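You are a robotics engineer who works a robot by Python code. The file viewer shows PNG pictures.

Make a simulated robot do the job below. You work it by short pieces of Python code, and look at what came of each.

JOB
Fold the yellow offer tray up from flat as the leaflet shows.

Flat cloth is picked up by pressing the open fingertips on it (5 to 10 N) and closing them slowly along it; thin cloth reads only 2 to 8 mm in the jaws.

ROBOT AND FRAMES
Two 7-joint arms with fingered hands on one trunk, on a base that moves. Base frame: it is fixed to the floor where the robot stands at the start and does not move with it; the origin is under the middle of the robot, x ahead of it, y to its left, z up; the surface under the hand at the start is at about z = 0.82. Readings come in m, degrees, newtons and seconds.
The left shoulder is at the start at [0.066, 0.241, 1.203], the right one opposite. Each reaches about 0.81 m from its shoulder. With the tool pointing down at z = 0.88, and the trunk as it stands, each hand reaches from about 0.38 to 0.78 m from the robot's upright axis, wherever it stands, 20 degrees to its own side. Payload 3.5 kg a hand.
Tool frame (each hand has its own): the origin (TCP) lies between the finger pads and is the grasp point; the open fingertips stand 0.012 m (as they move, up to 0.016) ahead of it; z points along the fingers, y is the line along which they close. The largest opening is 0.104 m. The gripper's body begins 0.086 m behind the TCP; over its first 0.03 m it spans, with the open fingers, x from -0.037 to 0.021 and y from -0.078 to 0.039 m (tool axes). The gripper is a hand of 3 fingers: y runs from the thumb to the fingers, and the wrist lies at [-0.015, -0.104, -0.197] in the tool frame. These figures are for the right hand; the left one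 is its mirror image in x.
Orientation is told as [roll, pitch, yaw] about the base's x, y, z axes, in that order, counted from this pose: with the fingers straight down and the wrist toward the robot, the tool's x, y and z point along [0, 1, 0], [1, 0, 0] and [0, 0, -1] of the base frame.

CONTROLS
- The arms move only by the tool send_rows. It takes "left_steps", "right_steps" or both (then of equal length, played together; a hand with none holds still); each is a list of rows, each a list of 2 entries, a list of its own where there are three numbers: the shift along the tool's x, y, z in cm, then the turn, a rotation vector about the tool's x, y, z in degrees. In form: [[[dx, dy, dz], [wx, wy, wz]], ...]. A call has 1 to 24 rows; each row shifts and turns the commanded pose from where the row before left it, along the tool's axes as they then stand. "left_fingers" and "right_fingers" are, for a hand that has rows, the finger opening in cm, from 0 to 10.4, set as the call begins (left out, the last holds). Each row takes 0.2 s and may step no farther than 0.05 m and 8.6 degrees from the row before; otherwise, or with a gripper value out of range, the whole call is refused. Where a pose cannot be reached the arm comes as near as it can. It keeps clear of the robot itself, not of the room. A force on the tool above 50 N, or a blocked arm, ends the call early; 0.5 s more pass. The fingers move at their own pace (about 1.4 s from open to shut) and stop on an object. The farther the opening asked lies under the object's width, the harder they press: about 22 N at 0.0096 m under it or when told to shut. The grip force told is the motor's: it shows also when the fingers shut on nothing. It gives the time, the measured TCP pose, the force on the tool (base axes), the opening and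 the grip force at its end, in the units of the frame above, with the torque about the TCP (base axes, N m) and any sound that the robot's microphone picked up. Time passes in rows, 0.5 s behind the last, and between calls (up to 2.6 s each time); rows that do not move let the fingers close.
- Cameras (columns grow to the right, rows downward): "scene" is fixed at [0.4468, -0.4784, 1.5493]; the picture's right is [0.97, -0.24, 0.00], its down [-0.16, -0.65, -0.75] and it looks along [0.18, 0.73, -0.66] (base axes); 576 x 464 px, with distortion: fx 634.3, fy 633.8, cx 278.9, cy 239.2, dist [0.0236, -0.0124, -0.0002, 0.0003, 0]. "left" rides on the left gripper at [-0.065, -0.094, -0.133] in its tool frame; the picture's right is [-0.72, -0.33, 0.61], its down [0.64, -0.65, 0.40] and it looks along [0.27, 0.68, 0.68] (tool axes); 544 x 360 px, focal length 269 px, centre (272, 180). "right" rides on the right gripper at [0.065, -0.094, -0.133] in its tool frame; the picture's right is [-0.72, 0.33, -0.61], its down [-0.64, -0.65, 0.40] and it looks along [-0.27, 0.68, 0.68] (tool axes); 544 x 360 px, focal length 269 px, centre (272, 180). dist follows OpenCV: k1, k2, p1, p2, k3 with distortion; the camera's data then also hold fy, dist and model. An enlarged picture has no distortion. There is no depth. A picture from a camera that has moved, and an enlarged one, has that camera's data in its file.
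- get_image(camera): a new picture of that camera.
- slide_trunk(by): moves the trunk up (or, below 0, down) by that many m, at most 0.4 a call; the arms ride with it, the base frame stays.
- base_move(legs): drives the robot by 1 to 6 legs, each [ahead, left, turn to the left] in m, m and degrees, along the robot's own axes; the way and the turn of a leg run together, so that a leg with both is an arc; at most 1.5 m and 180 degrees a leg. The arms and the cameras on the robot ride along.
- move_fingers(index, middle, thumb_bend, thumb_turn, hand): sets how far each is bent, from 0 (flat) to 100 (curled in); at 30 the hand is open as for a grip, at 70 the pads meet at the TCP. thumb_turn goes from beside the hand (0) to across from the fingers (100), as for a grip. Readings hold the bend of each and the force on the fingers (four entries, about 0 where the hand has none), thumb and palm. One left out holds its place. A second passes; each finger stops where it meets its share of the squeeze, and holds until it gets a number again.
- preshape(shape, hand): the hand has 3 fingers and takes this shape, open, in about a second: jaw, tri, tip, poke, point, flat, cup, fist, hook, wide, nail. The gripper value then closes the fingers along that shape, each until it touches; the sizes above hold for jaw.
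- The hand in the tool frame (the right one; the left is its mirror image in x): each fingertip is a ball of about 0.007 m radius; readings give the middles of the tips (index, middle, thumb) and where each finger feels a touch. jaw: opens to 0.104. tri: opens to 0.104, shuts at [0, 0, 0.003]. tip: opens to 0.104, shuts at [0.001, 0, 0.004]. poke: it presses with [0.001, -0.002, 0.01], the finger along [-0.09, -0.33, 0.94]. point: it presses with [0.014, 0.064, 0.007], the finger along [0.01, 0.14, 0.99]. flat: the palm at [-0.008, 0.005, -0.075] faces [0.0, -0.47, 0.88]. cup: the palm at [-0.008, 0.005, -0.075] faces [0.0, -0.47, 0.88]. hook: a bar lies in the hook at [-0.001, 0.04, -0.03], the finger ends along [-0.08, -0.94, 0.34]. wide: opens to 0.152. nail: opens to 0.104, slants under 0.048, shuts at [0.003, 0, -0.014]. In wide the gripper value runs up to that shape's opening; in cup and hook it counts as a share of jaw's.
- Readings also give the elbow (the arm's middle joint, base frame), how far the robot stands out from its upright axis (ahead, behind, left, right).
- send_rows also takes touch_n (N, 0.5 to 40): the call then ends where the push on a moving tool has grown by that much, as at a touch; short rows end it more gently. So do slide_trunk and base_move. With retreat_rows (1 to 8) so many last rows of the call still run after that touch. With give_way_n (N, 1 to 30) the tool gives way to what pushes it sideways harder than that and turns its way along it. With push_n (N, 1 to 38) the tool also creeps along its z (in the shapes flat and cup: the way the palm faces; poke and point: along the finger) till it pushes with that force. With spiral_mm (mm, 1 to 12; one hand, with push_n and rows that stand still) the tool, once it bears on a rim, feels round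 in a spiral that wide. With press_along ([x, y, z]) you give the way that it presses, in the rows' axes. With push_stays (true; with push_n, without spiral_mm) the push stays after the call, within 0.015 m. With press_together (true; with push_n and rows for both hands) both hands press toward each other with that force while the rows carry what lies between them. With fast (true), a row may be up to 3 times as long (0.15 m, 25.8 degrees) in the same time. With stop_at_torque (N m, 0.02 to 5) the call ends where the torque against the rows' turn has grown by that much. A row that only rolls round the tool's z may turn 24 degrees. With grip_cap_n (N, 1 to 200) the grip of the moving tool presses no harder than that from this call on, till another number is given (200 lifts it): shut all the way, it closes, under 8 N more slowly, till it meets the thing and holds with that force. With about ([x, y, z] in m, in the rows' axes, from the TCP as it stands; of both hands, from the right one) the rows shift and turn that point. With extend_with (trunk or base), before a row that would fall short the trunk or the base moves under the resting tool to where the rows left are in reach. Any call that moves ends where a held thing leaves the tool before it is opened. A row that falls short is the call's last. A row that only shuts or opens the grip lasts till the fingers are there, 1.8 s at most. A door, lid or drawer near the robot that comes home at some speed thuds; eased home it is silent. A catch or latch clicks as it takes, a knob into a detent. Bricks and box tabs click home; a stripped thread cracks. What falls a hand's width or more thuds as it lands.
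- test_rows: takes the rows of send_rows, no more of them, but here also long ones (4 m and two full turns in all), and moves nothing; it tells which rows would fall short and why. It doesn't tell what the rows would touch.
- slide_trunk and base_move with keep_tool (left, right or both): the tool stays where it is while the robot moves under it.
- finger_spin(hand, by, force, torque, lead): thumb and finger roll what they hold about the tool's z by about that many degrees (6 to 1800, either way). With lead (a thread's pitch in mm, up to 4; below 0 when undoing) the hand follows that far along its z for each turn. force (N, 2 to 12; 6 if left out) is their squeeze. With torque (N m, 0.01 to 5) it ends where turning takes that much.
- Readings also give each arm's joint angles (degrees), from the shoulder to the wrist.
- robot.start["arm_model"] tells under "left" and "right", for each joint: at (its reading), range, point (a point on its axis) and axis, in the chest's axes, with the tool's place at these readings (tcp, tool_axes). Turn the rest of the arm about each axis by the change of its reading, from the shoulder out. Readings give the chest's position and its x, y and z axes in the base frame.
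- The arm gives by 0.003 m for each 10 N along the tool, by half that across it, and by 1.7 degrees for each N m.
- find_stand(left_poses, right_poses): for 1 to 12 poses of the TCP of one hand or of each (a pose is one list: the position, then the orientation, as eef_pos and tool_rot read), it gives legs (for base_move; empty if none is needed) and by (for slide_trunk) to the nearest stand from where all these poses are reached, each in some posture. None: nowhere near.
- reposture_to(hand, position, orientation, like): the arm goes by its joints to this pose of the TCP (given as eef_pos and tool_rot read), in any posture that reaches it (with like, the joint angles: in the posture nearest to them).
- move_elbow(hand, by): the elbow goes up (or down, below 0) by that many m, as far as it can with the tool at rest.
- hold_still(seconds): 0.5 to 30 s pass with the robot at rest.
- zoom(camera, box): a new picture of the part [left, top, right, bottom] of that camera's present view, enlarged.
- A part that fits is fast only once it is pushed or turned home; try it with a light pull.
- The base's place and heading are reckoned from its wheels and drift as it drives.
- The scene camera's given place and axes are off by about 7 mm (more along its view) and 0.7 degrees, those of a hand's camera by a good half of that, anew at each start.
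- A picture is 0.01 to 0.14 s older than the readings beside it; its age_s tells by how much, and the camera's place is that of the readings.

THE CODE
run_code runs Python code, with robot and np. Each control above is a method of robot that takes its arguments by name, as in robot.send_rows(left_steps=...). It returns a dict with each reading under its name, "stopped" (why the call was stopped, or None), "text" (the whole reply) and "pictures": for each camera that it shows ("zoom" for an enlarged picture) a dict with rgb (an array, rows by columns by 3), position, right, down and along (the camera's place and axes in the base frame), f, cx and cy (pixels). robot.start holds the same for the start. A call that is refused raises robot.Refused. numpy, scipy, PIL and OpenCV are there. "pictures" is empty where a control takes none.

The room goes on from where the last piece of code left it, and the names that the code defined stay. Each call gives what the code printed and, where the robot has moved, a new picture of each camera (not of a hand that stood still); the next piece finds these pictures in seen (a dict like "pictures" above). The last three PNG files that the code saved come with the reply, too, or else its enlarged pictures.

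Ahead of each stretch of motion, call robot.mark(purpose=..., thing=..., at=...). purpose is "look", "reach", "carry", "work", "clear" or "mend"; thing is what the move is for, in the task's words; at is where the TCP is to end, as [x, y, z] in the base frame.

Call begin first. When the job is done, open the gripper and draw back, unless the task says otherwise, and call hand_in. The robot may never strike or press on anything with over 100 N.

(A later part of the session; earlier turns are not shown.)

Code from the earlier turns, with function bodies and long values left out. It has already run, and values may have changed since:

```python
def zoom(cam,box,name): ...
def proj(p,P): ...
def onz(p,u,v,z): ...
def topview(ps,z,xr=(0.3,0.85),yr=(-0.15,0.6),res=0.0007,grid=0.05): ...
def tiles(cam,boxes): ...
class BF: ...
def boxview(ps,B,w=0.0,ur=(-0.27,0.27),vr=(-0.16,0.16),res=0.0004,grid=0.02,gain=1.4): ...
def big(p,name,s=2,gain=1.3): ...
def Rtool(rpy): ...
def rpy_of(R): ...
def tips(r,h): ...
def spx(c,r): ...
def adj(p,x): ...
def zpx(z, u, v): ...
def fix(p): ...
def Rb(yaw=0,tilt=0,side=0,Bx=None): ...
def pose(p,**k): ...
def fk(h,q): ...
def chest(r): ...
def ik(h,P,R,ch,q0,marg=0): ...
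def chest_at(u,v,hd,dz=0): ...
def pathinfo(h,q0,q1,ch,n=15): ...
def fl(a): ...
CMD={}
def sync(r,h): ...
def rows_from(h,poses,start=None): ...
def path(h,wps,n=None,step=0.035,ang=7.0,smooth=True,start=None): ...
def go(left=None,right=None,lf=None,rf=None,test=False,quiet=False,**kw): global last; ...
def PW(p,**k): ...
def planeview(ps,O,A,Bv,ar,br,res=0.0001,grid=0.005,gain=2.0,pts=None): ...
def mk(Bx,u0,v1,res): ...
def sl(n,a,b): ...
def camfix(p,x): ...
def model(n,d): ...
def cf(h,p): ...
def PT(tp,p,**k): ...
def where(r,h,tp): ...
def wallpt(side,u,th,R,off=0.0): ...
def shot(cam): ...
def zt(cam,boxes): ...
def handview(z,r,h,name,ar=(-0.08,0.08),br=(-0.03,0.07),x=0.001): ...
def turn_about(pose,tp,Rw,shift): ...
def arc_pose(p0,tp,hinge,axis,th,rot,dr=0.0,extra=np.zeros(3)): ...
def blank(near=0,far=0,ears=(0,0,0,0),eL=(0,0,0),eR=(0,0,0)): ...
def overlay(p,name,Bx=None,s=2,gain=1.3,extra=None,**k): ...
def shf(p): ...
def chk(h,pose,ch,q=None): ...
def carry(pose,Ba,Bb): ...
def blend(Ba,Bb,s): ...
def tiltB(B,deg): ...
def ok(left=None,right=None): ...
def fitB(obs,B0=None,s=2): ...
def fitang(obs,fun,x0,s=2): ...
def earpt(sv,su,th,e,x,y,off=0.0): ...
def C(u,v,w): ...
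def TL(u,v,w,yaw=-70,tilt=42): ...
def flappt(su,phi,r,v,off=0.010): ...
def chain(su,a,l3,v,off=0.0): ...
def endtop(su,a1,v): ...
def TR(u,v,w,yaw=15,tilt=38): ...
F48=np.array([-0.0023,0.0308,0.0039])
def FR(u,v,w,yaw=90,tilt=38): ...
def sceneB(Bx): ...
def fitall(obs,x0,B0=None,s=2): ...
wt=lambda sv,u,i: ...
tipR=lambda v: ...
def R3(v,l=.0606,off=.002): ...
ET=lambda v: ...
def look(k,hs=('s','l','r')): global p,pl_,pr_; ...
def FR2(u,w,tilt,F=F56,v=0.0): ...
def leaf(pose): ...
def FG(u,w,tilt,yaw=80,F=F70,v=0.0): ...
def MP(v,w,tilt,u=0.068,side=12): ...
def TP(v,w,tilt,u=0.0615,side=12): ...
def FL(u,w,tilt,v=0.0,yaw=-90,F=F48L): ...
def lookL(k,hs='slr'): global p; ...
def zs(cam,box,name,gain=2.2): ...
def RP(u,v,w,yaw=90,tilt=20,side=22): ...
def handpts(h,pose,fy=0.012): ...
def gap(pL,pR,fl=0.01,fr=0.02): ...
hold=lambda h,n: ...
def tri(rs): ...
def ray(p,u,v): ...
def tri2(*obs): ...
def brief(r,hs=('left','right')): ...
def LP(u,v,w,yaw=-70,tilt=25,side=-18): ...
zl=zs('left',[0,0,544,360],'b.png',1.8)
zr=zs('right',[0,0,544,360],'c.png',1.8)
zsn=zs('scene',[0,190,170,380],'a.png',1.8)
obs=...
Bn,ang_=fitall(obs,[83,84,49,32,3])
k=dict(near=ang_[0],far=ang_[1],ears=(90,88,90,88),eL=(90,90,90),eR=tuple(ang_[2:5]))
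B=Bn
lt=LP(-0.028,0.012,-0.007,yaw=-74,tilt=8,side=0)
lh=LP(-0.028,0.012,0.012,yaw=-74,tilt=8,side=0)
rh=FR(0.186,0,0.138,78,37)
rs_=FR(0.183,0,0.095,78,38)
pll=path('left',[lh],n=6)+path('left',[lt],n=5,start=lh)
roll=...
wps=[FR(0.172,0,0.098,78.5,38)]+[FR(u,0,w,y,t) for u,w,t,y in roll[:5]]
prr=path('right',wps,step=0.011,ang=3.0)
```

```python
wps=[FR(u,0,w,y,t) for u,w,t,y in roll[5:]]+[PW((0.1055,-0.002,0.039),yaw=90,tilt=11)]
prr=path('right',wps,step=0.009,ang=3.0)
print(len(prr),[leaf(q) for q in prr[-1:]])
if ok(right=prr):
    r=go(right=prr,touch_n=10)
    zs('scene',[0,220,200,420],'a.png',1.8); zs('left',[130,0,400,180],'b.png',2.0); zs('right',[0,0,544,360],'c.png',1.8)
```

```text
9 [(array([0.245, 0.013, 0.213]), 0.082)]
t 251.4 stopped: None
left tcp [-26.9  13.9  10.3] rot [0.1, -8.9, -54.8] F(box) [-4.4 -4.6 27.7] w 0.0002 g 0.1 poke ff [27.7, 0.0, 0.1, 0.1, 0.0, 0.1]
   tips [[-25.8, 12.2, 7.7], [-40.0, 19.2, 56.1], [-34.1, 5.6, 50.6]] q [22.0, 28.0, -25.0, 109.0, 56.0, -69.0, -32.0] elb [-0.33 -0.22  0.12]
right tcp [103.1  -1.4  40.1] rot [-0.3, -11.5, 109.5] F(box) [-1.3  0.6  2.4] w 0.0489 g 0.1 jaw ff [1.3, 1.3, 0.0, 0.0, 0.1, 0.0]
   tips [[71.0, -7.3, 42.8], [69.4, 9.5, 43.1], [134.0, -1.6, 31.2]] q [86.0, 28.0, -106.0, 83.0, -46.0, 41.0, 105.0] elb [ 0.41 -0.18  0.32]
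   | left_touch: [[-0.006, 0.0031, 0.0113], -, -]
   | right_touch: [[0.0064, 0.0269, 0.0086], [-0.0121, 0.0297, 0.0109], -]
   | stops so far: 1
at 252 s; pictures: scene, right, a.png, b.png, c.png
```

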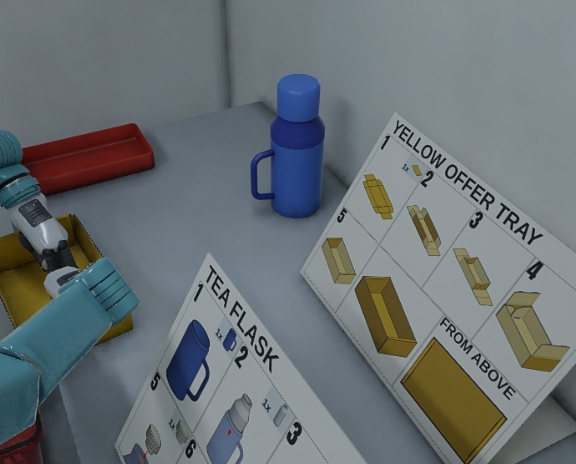

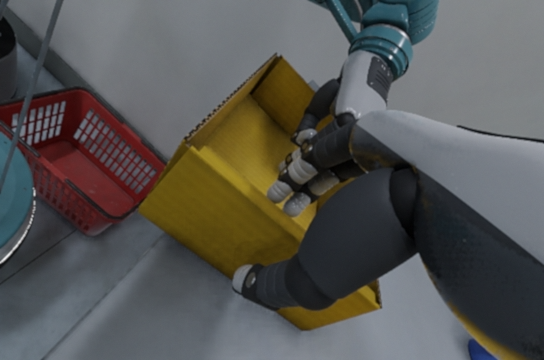

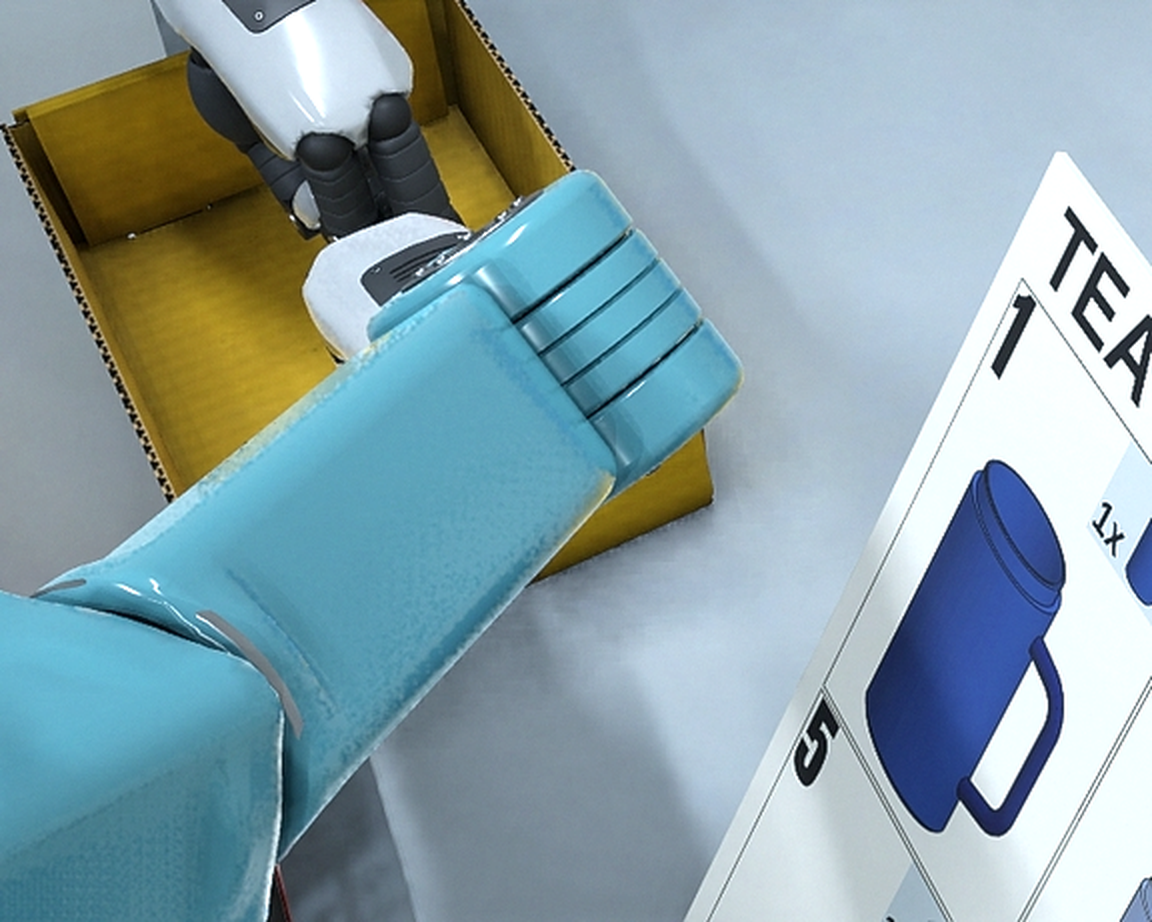

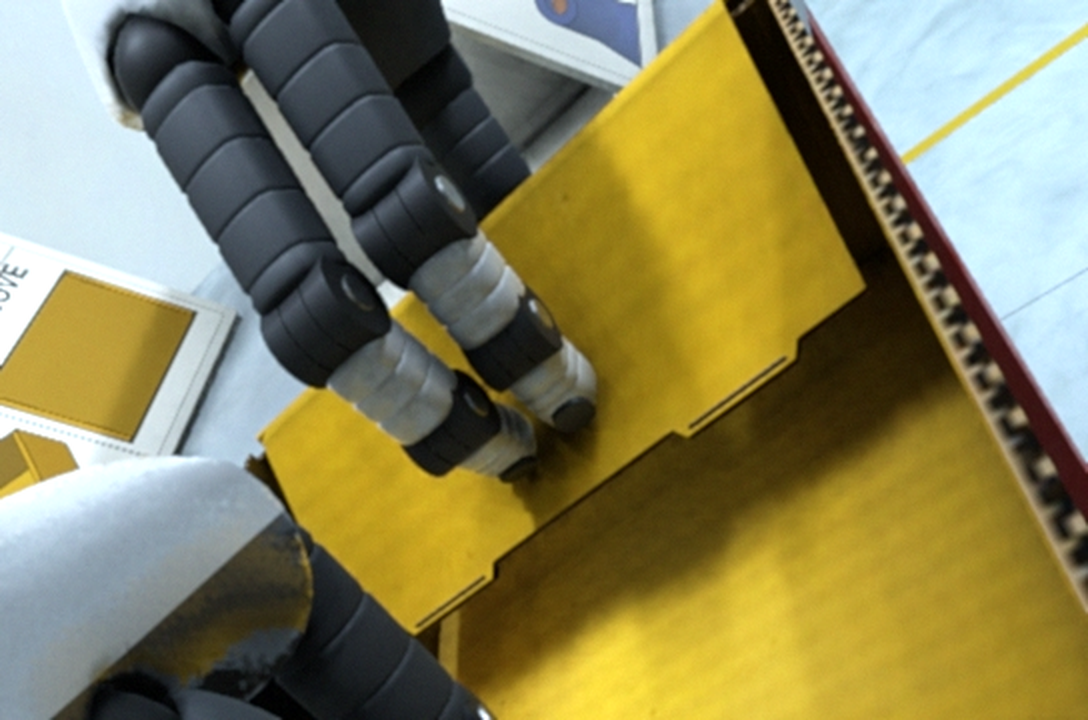

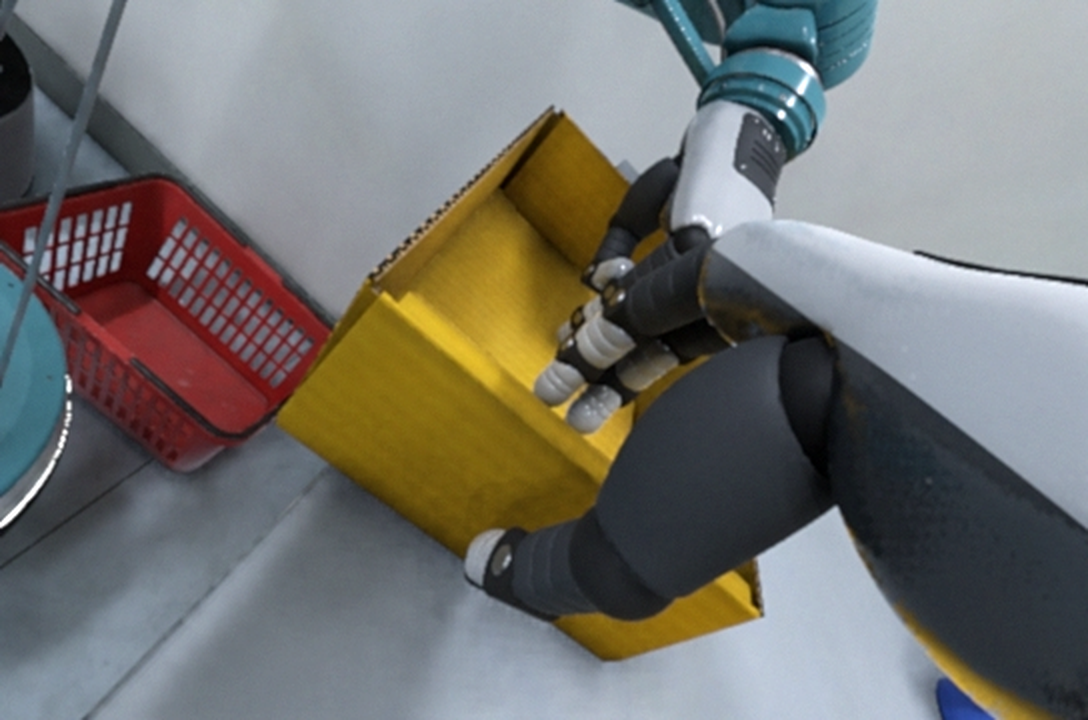

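```python
prr=path('right',[PW((0.112,-0.002,0.034),yaw=90,tilt=4)],n=3); prr+=prr[-1:]
if ok(right=prr):
    r=go(right=prr,rf=2.2,grip_cap_n=15,quiet=True); print(r['right_gripper_width'],r['right_finger forces'],r['stopped'],[l for l in r['text'].split('\n') if 'heard' in l])
    if r['right_gripper_width']<0.028 and not r['stopped']:
        prr=path('right',[PW((0.1155,-0.002,0.031),yaw=90,tilt=2)],n=3); prr+=prr[-1:]
        r=go(right=prr,rf=0.0,grip_cap_n=15)
    else: brief(r)
    zs('left',[130,0,400,180],'b.png',2.0); zs('left',[230,70,350,150],'a.png',3.0); zs('right',[0,0,544,360],'c.png',1.8)
```

```text
0.0386 [2.0, 1.0, 0.0, 0.0, 0.1, 0.1] None []
t 252.8 stopped: None
left tcp [-26.9  13.8  10.5] rot [0.3, -9.0, -54.9] F(box) [-5.4 -3.8 27.8] w 0.0002 g 0.0 poke ff [28.3, 0.0, 0.0, 0.0, 0.0, 0.0]
   tips [[-24.7, 11.4, 7.4], [-40.1, 18.9, 56.3], [-34.2, 5.3, 50.8]] q [22.0, 28.0, -25.0, 109.0, 56.0, -69.0, -32.0] elb [-0.33 -0.22  0.12]
right tcp [109.7  -3.1  34.1] rot [-0.3, -4.2, 109.5] F(box) [-3.8  0.9 -0.5] w 0.0386 g 5.2 jaw ff [2.0, 1.0, 0.0, 0.0, 0.1, 0.1]
   tips [[82.6, -9.0, 31.1], [81.2, 7.3, 32.7], [129.7, -3.0, 29.9]] q [92.0, 25.0, -112.0, 84.0, -51.0, 40.0, 112.0] elb [ 0.4  -0.17  0.34]
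   | left_touch: [[-0.0055, 0.0046, 0.0112], -, -]
   | right_touch: [[0.0056, 0.0236, 0.0069], [-0.0114, 0.023, 0.0076], -]
   | stops so far: 1
at 253 s; pictures: scene, right, b.png, a.png, c.png
```

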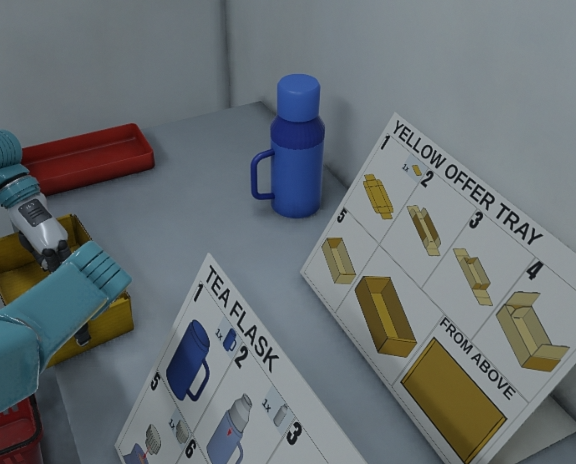

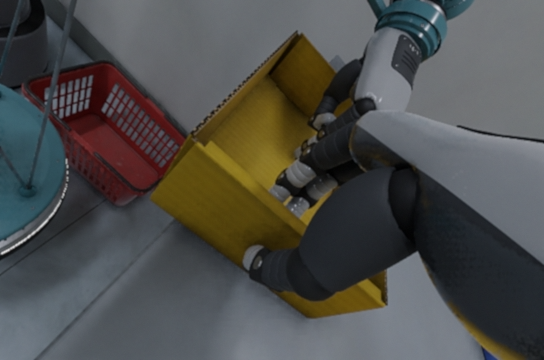

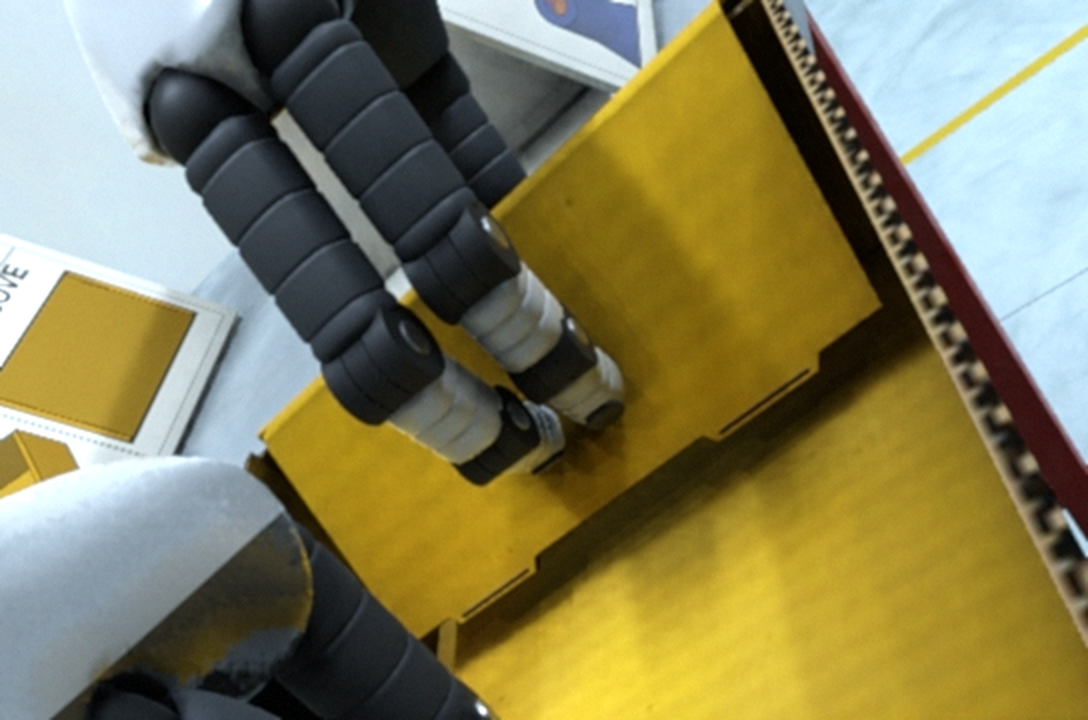

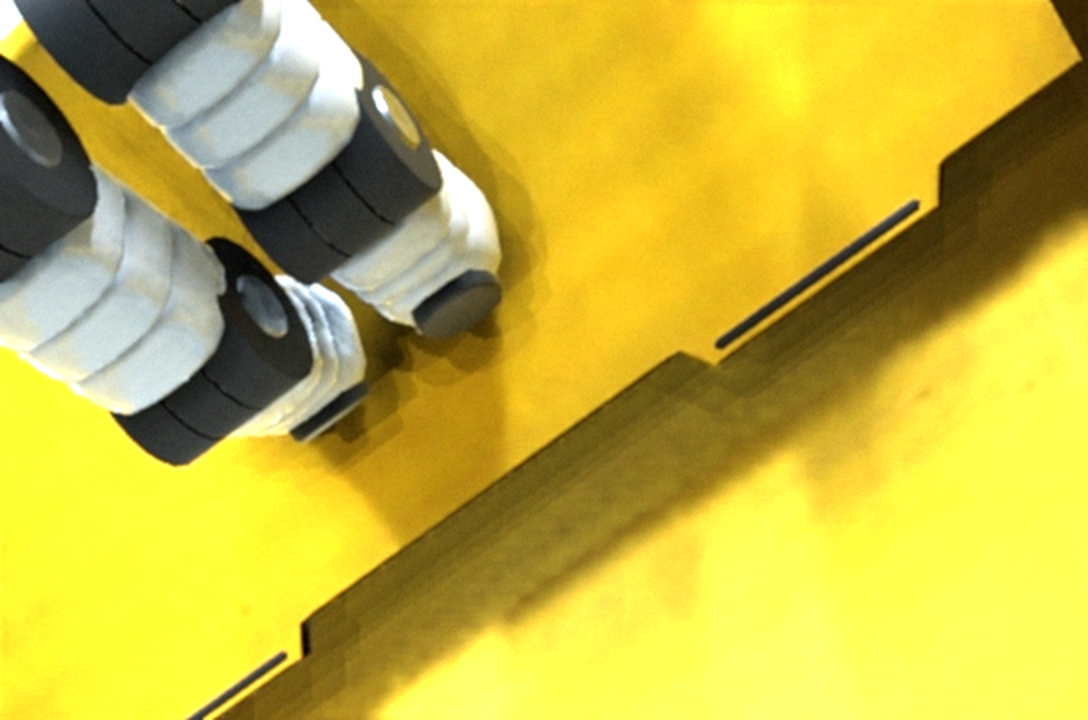

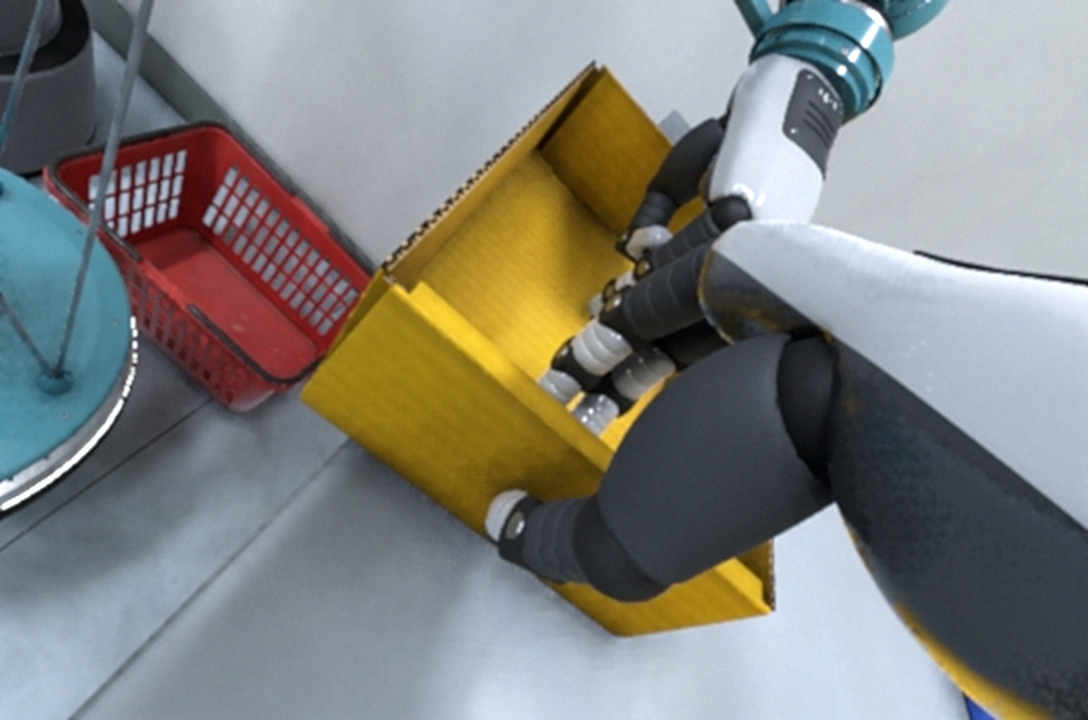

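```python
prr=path('right',[PW((0.1165,-0.002,0.031),yaw=90,tilt=2)],n=4); prr+=prr[-1:]*3
if ok(right=prr):
    r=go(right=prr,rf=0.0,grip_cap_n=15)
    zs('left',[130,0,400,180],'b.png',2.0); zs('left',[230,60,350,140],'a.png',3.0); zs('right',[0,0,544,360],'c.png',1.8)
```

```text
t 254.8 stopped: stopped in row 6 (right hand): the held thing left the tool; the commanded pose is now the measured one
left tcp [-24.2  14.9  10.3] rot [0.2, -9.3, -54.9] F(box) [0.7 1.3 3.4] w 0.0002 g 0.1 poke ff [2.3, 0.0, 0.1, 0.0, 0.0, 0.0]
   tips [[-15.2, 16.0, 6.3], [-37.7, 20.0, 56.1], [-31.7, 6.4, 50.6]] q [22.0, 28.0, -25.0, 109.0, 56.0, -68.0, -32.0] elb [-0.33 -0.22  0.12]
right tcp [114.7  -3.1  30.7] rot [-0.2, -2.4, 109.4] F(box) [ 0.4  0.7 -1. ] w 0.0266 g 8.7 jaw ff [2.1, 0.7, 0.0, 0.0, 3.2, 0.0]
   tips [[94.2, -9.0, 28.9], [93.7, 8.0, 28.8], [129.3, -4.6, 28.0]] q [93.0, 24.0, -113.0, 84.0, -52.0, 39.0, 114.0] elb [ 0.4  -0.17  0.35]
   | left_mean force: [-5.49, 1.61, 28.04]
   | left_touch: [[-0.0031, 0.0116, 0.012], -, -]
   | right_mean force: [-0.33, 2.0, 0.19]
   | right_touch: [[0.0063, 0.0144, 0.0044], [-0.0112, 0.0142, 0.0046], [0.0014, -0.009, 0.0016]]
   | stops so far: 1
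   | stopped in row 6 (right hand): the held thing left the tool; the commanded pose is now the measured one
at 255 s; pictures: scene, right, b.png, a.png, c.png
```

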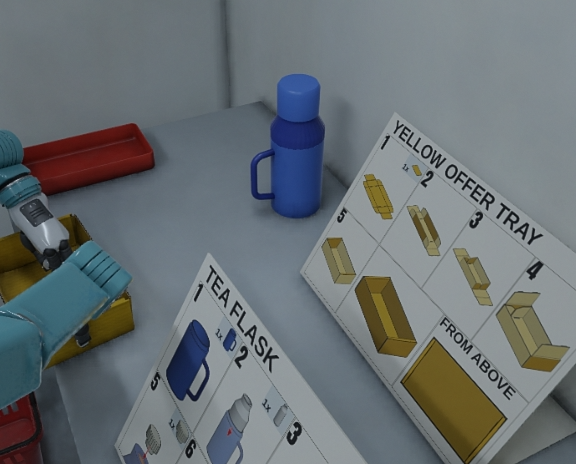

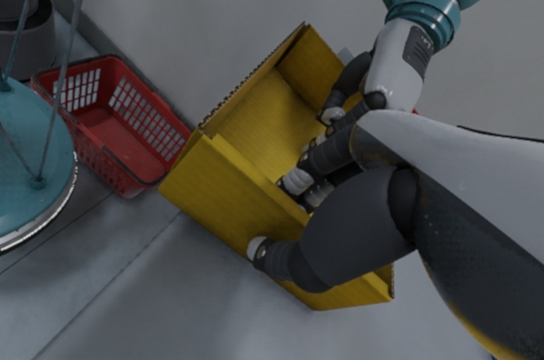

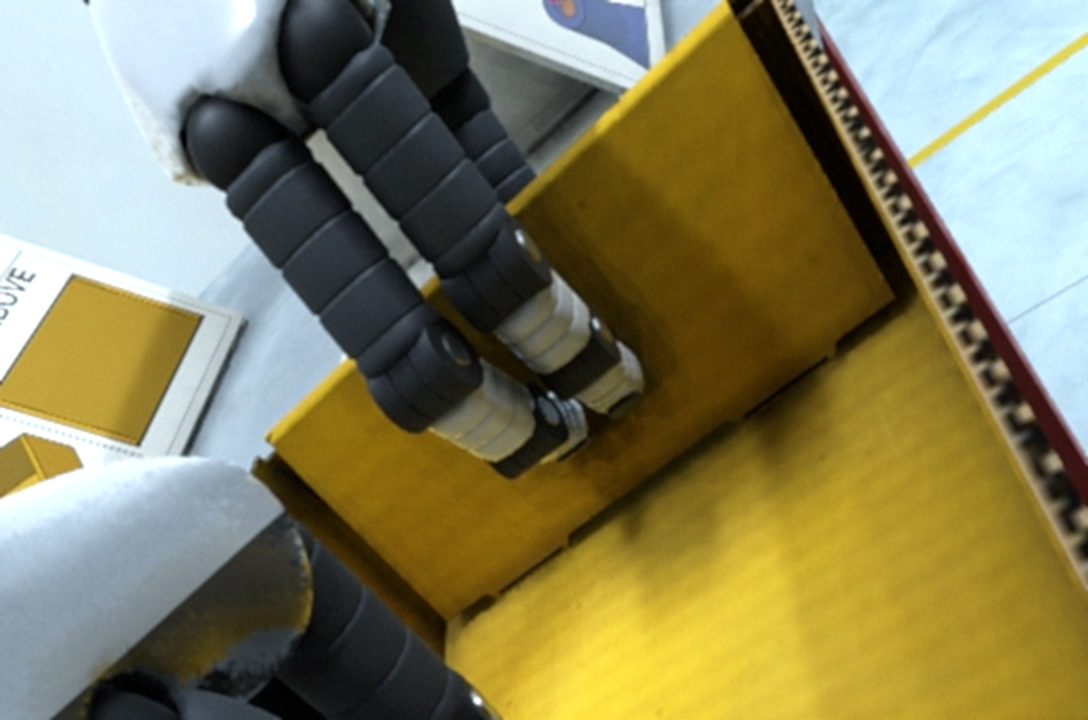

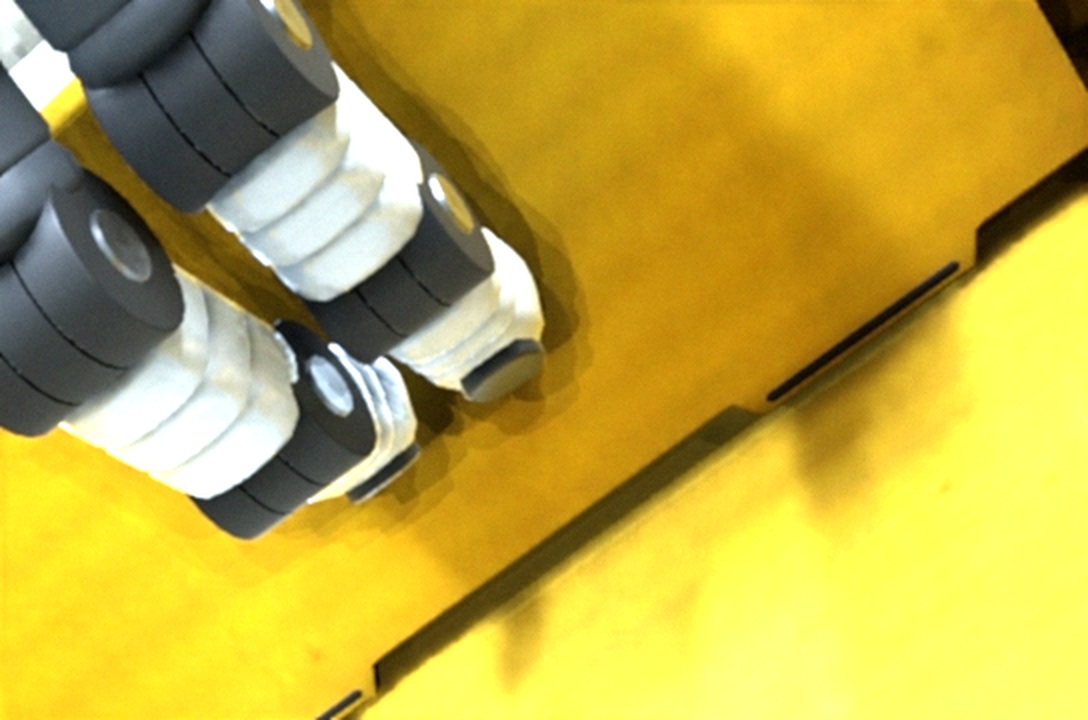

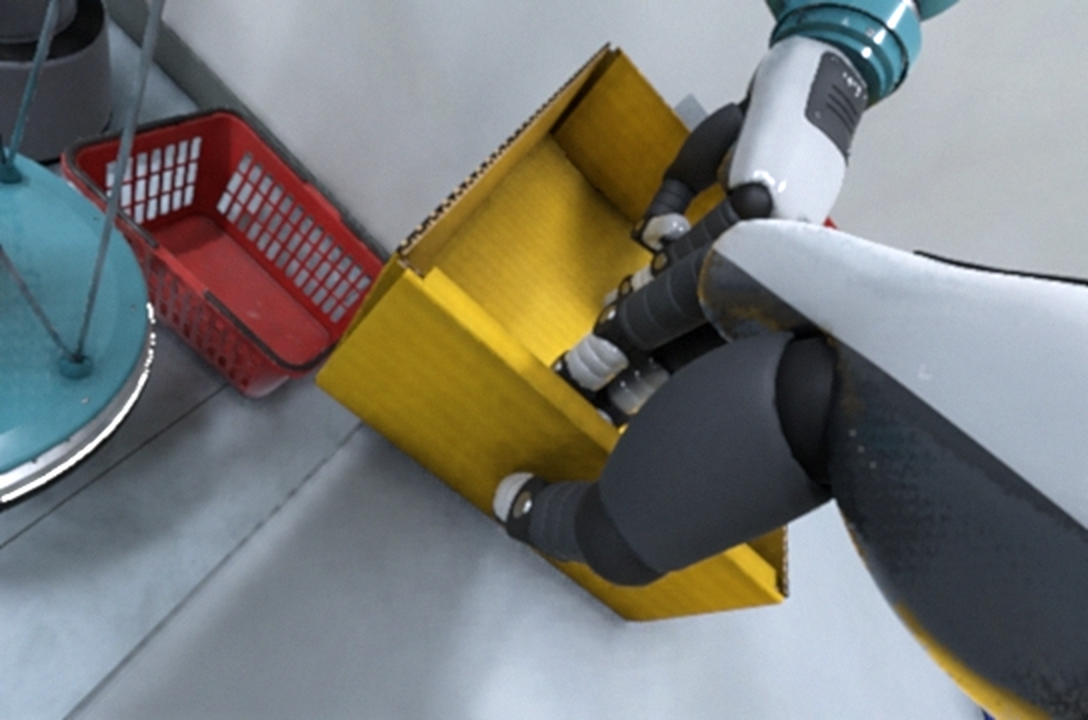

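```python
sync(r,'left'); sync(r,'right')
prr=[PW((0.1155,-0.0025,0.031),yaw=90,tilt=2)]*5
if ok(right=prr):
    r=go(right=prr,rf=0.0,grip_cap_n=200)
    zs('left',[130,0,400,180],'b.png',2.0); zs('left',[230,60,350,140],'a.png',3.0); zs('right',[0,0,544,360],'c.png',1.8)
```

```text
t 256.6 stopped: None
left tcp [-24.8  15.6  10.1] rot [0.3, -9.0, -54.8] F(box) [-1.1  0.5  1.2] w 0.0002 g 0.1 poke ff [3.2, 0.0, 0.1, 0.0, 0.0, 0.0]
   tips [[-27.5, 11.6, 7.5], [-38.0, 20.7, 55.9], [-32.7, 6.8, 50.9]] q [22.0, 28.0, -25.0, 109.0, 56.0, -68.0, -32.0] elb [-0.33 -0.22  0.12]
right tcp [115.4   0.   31.5] rot [0.1, -2.1, 109.5] F(box) [ 1.3 -1.1 -0.1] w 0.0157 g 22.2 jaw ff [6.5, 1.4, 0.1, 0.0, 12.6, 0.0]
   tips [[102.3, -5.5, 29.3], [100.8, 10.5, 29.5], [124.1, -0.9, 30.6]] q [93.0, 24.0, -113.0, 84.0, -52.0, 40.0, 114.0] elb [ 0.4  -0.17  0.34]
   | left_mean force: [0.51, -0.46, 1.7]
   | left_touch: [[-0.0061, -0.0004, 0.0089], -, -]
   | right_mean force: [-0.42, 0.41, -0.14]
   | right_touch: [[0.0056, 0.0092, 0.0029], [-0.0105, 0.0087, 0.0031], [0.0015, -0.0044, 0.0005]]
   | stops so far: 1
at 257 s; pictures: scene, right, b.png, a.png, c.png
```

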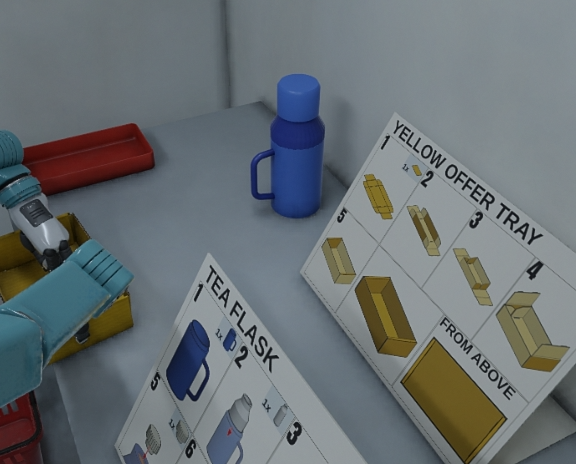

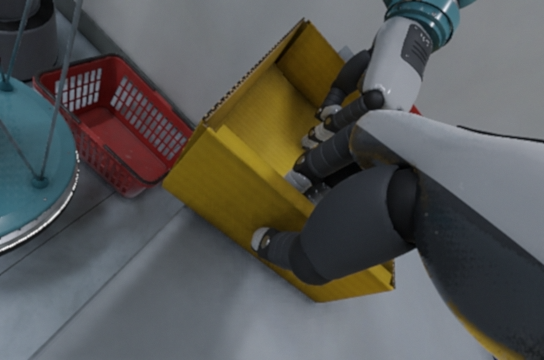

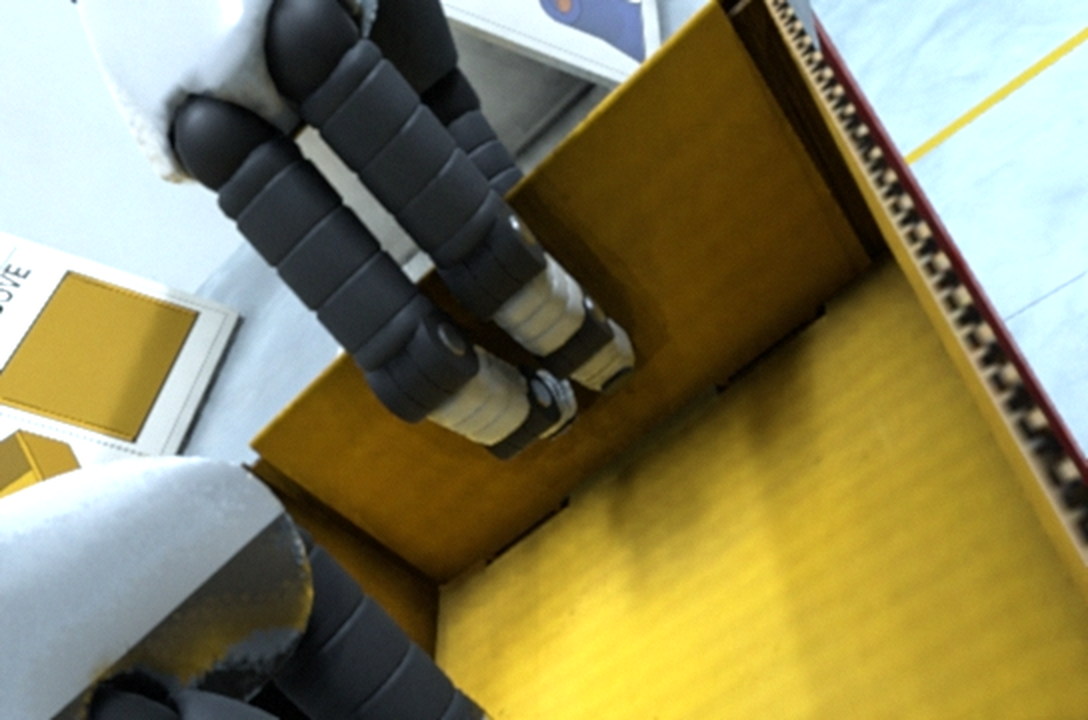

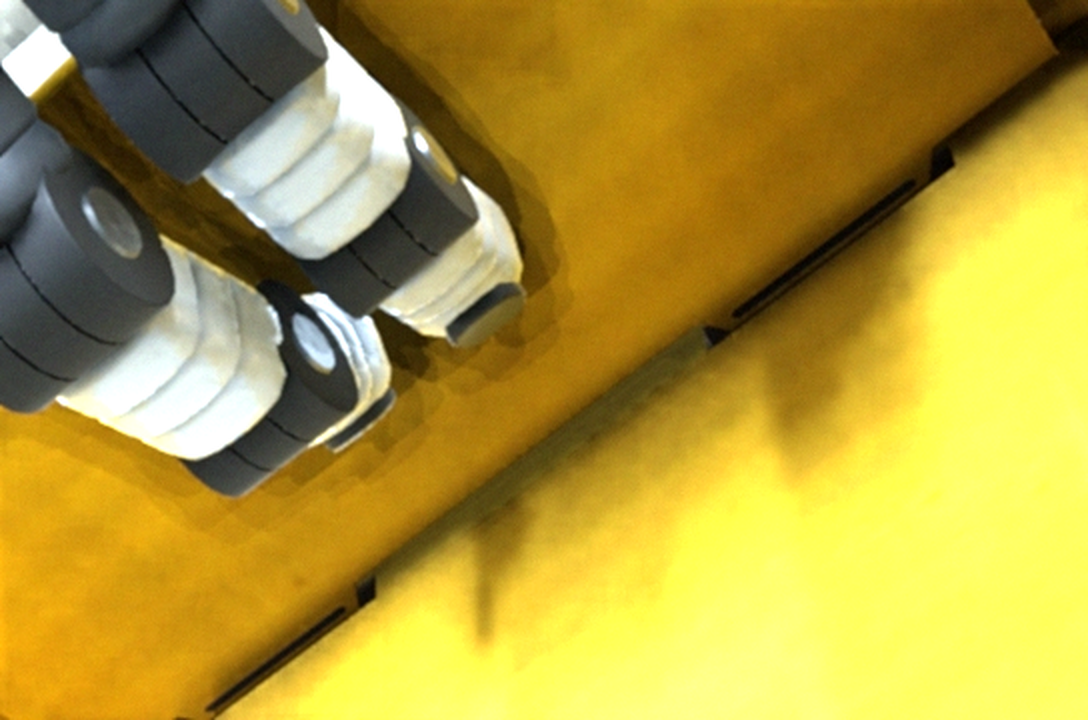

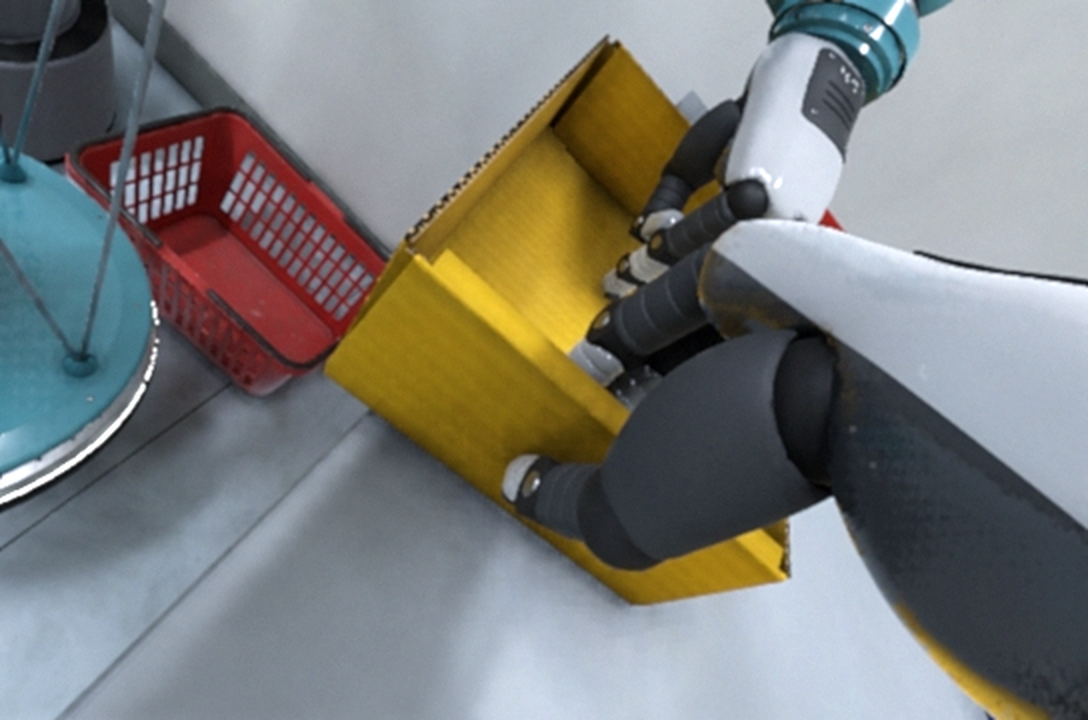

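```python
Rp=PW((0.1165,-0.002,0.030),yaw=90,tilt=4)
Pl,Rl=CMD['left']
la=LP(-0.02,0.018,0.045,-73,11,-2); lb=LP(0.04,0.042,0.092,-70,19,-12); lc=LP(0.095,0.055,0.095,-70,24,-18); hv=LP(0.1115,0.055,0.084,-70,25,-18)
pll=path('left',[la,lb,lc,hv],step=0.024)
prr=path('right',[Rp],n=3)
print(len(pll),[gap(q,Rp,0.004,0.011) for q in pll])
if ok(pll,prr):
    robot.mark(purpose='reach',thing='top of the right end wall of the yellow offer tray',at=[float(x) for x in LP(0.1125,0.055,0.074)[0]])
    r=go(pll,prr); print(r['left_fingertips'])
    zl=zs('left',[144,100,414,300],'a.png',1.8); zr=zs('right',[290,230,440,330],'b.png',2.0); zs('left',[200,230,544,360],'c.png',2.6)
```

```text
9 [52, 52, 48, 38, 30, 20, 15, 14, 19]
t 259.8 stopped: None
left tcp [110.9  57.7  84.3] rot [-18.0, -24.5, -50.7] F(box) [-0.3 -0.8 -1.2] w 0.0002 g 0.2 poke ff [0.0, 0.1, 0.0, 0.0, 0.1, 0.0]
   tips [[112.8, 54.9, 81.8], [83.4, 71.9, 120.9], [90.3, 56.3, 120.1]] q [40.0, 12.0, -28.0, 86.0, 72.0, -64.0, -32.0] elb [-0.23 -0.15  0.14]
right tcp [115.4  -2.3  31. ] rot [0.0, -4.1, 109.5] F(box) [-0.5  0.6 -0.1] w 0.0106 g 21.9 jaw ff [12.5, 5.6, 0.0, 0.0, 18.0, 0.1]
   tips [[104.7, -7.8, 28.5], [102.9, 8.1, 28.6], [122.1, -2.8, 29.7]] q [91.0, 25.0, -112.0, 84.0, -51.0, 40.0, 112.0] elb [ 0.41 -0.17  0.34]
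   | right_touch: [[0.0048, 0.0075, 0.0026], [-0.0114, 0.0074, 0.0025], [0.0002, -0.0019, 0.0007]]
   | stops so far: 1
[[-0.0023, -0.0003, 0.0035], [0.0087, -0.004, -0.047], [-0.0072, -0.0032, -0.0406]]
at 260 s; pictures: scene, right, left, a.png, b.png, c.png
```

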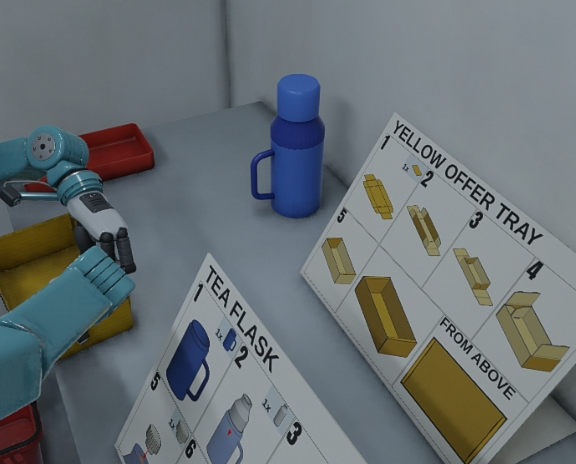

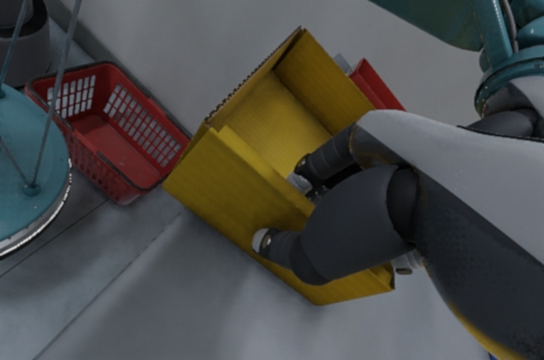

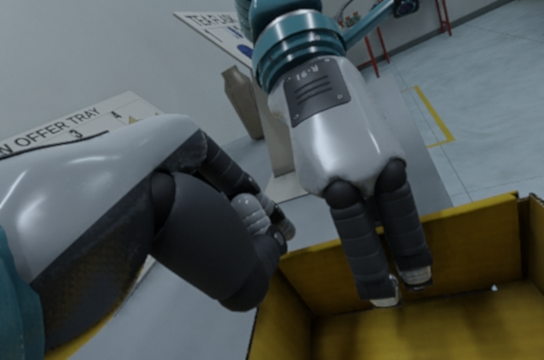

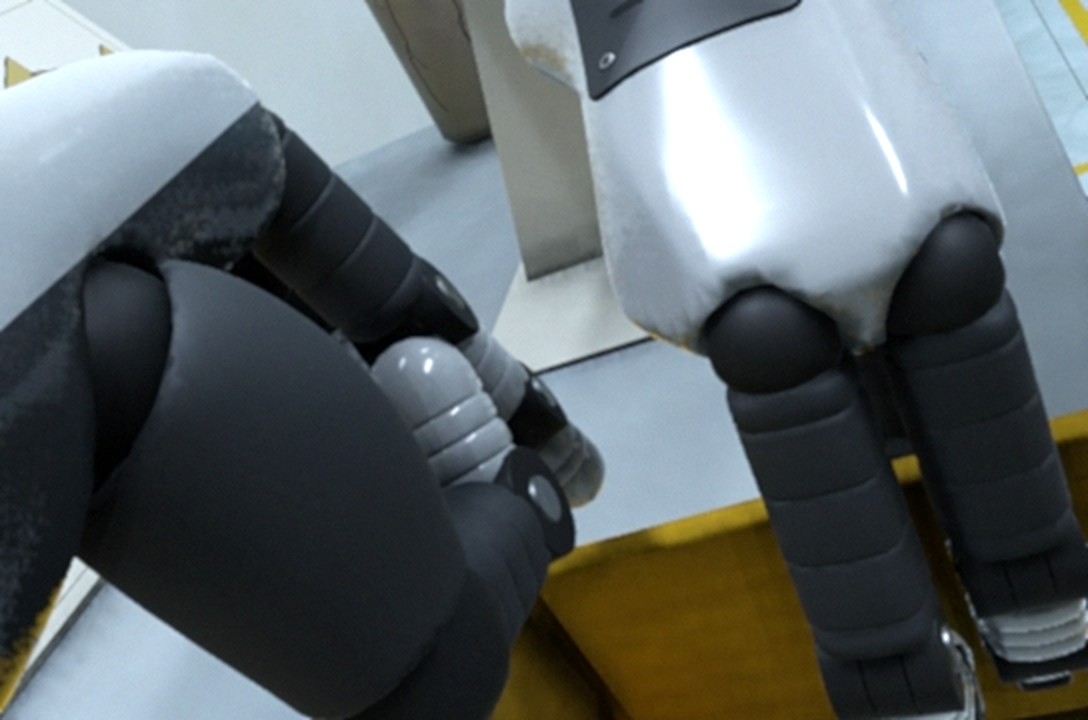

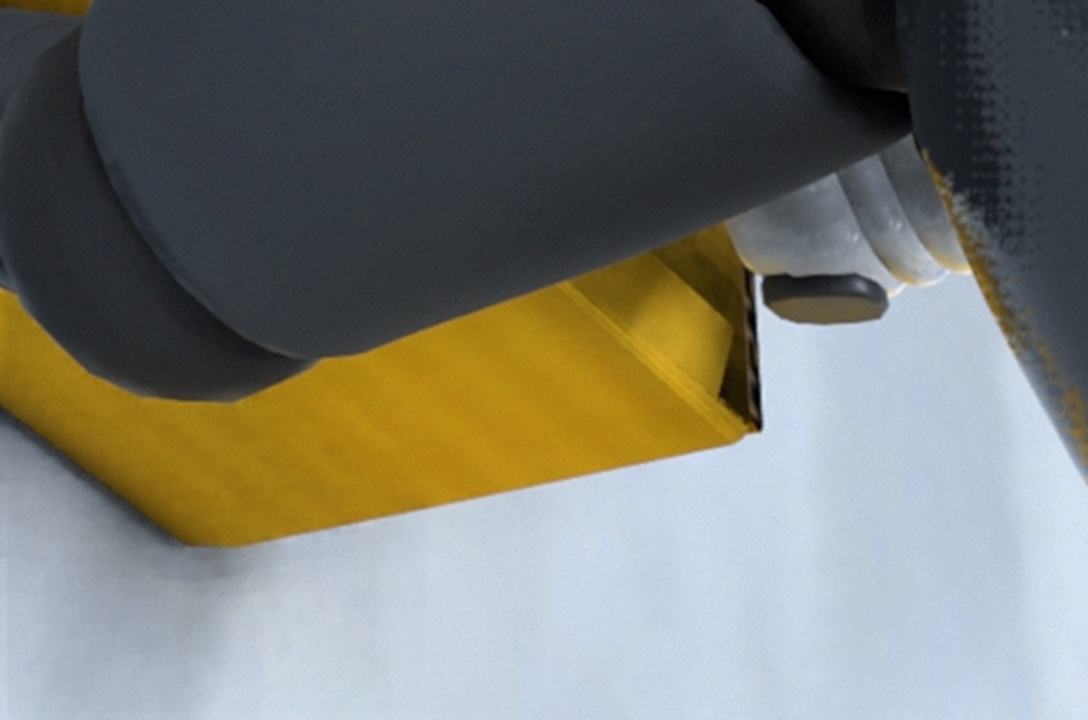

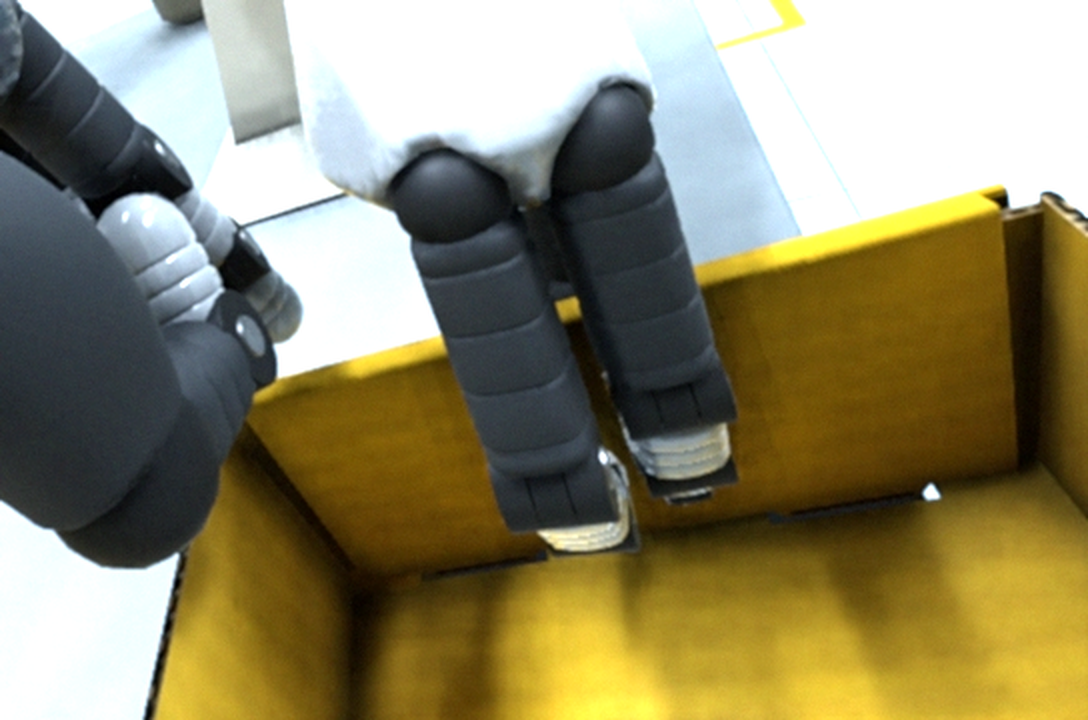

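```python
def lineplane(pa,uva,pb,uv1,uv2):
    n=np.cross(ray(pb,*uv1),ray(pb,*uv2)); o=np.array(pa['position']); d=ray(pa,*uva)
    return np.round(B.B(o+d*((np.array(pb['position'])-o)@n)/(d@n))*1000,1)
print('inner top corner',lineplane(zr,(733/2,325/2),zl,(560/2,566/2),(765/2,521/2)))
print('outer top corner',lineplane(zr,(750/2,428/2),zl,(577/2,547/2),(760/2,500/2)))
for w in(0.064,0.066): print(np.round(B.B(onz(zr,733/2,325/2,0.8227+w))*1000,1),np.round(B.B(onz(zr,746/2,432/2,0.8227+w))*1000,1))
print('bottom corner',np.round(B.B(onz(zr,185/2,545/2,0.8215))*1000,1))
za=zs('left',[425,265,515,325],'a.png',3.0); zb=zs('left',[310,290,400,350],'b.png',3.5); zc=zs('right',[180,90,270,150],'c.png',2.0)
```

```text
inner top corner [109.   71.2  65.6]
outer top corner [115.2  76.7  63.4]
[107.   73.7  64. ] [116.7  75.   64. ]
[109.6  70.5  66. ] [119.   71.8  66. ]
bottom corner [116.5  74.8  -1.2]
at 260 s; pictures: a.png, b.png, c.png
```

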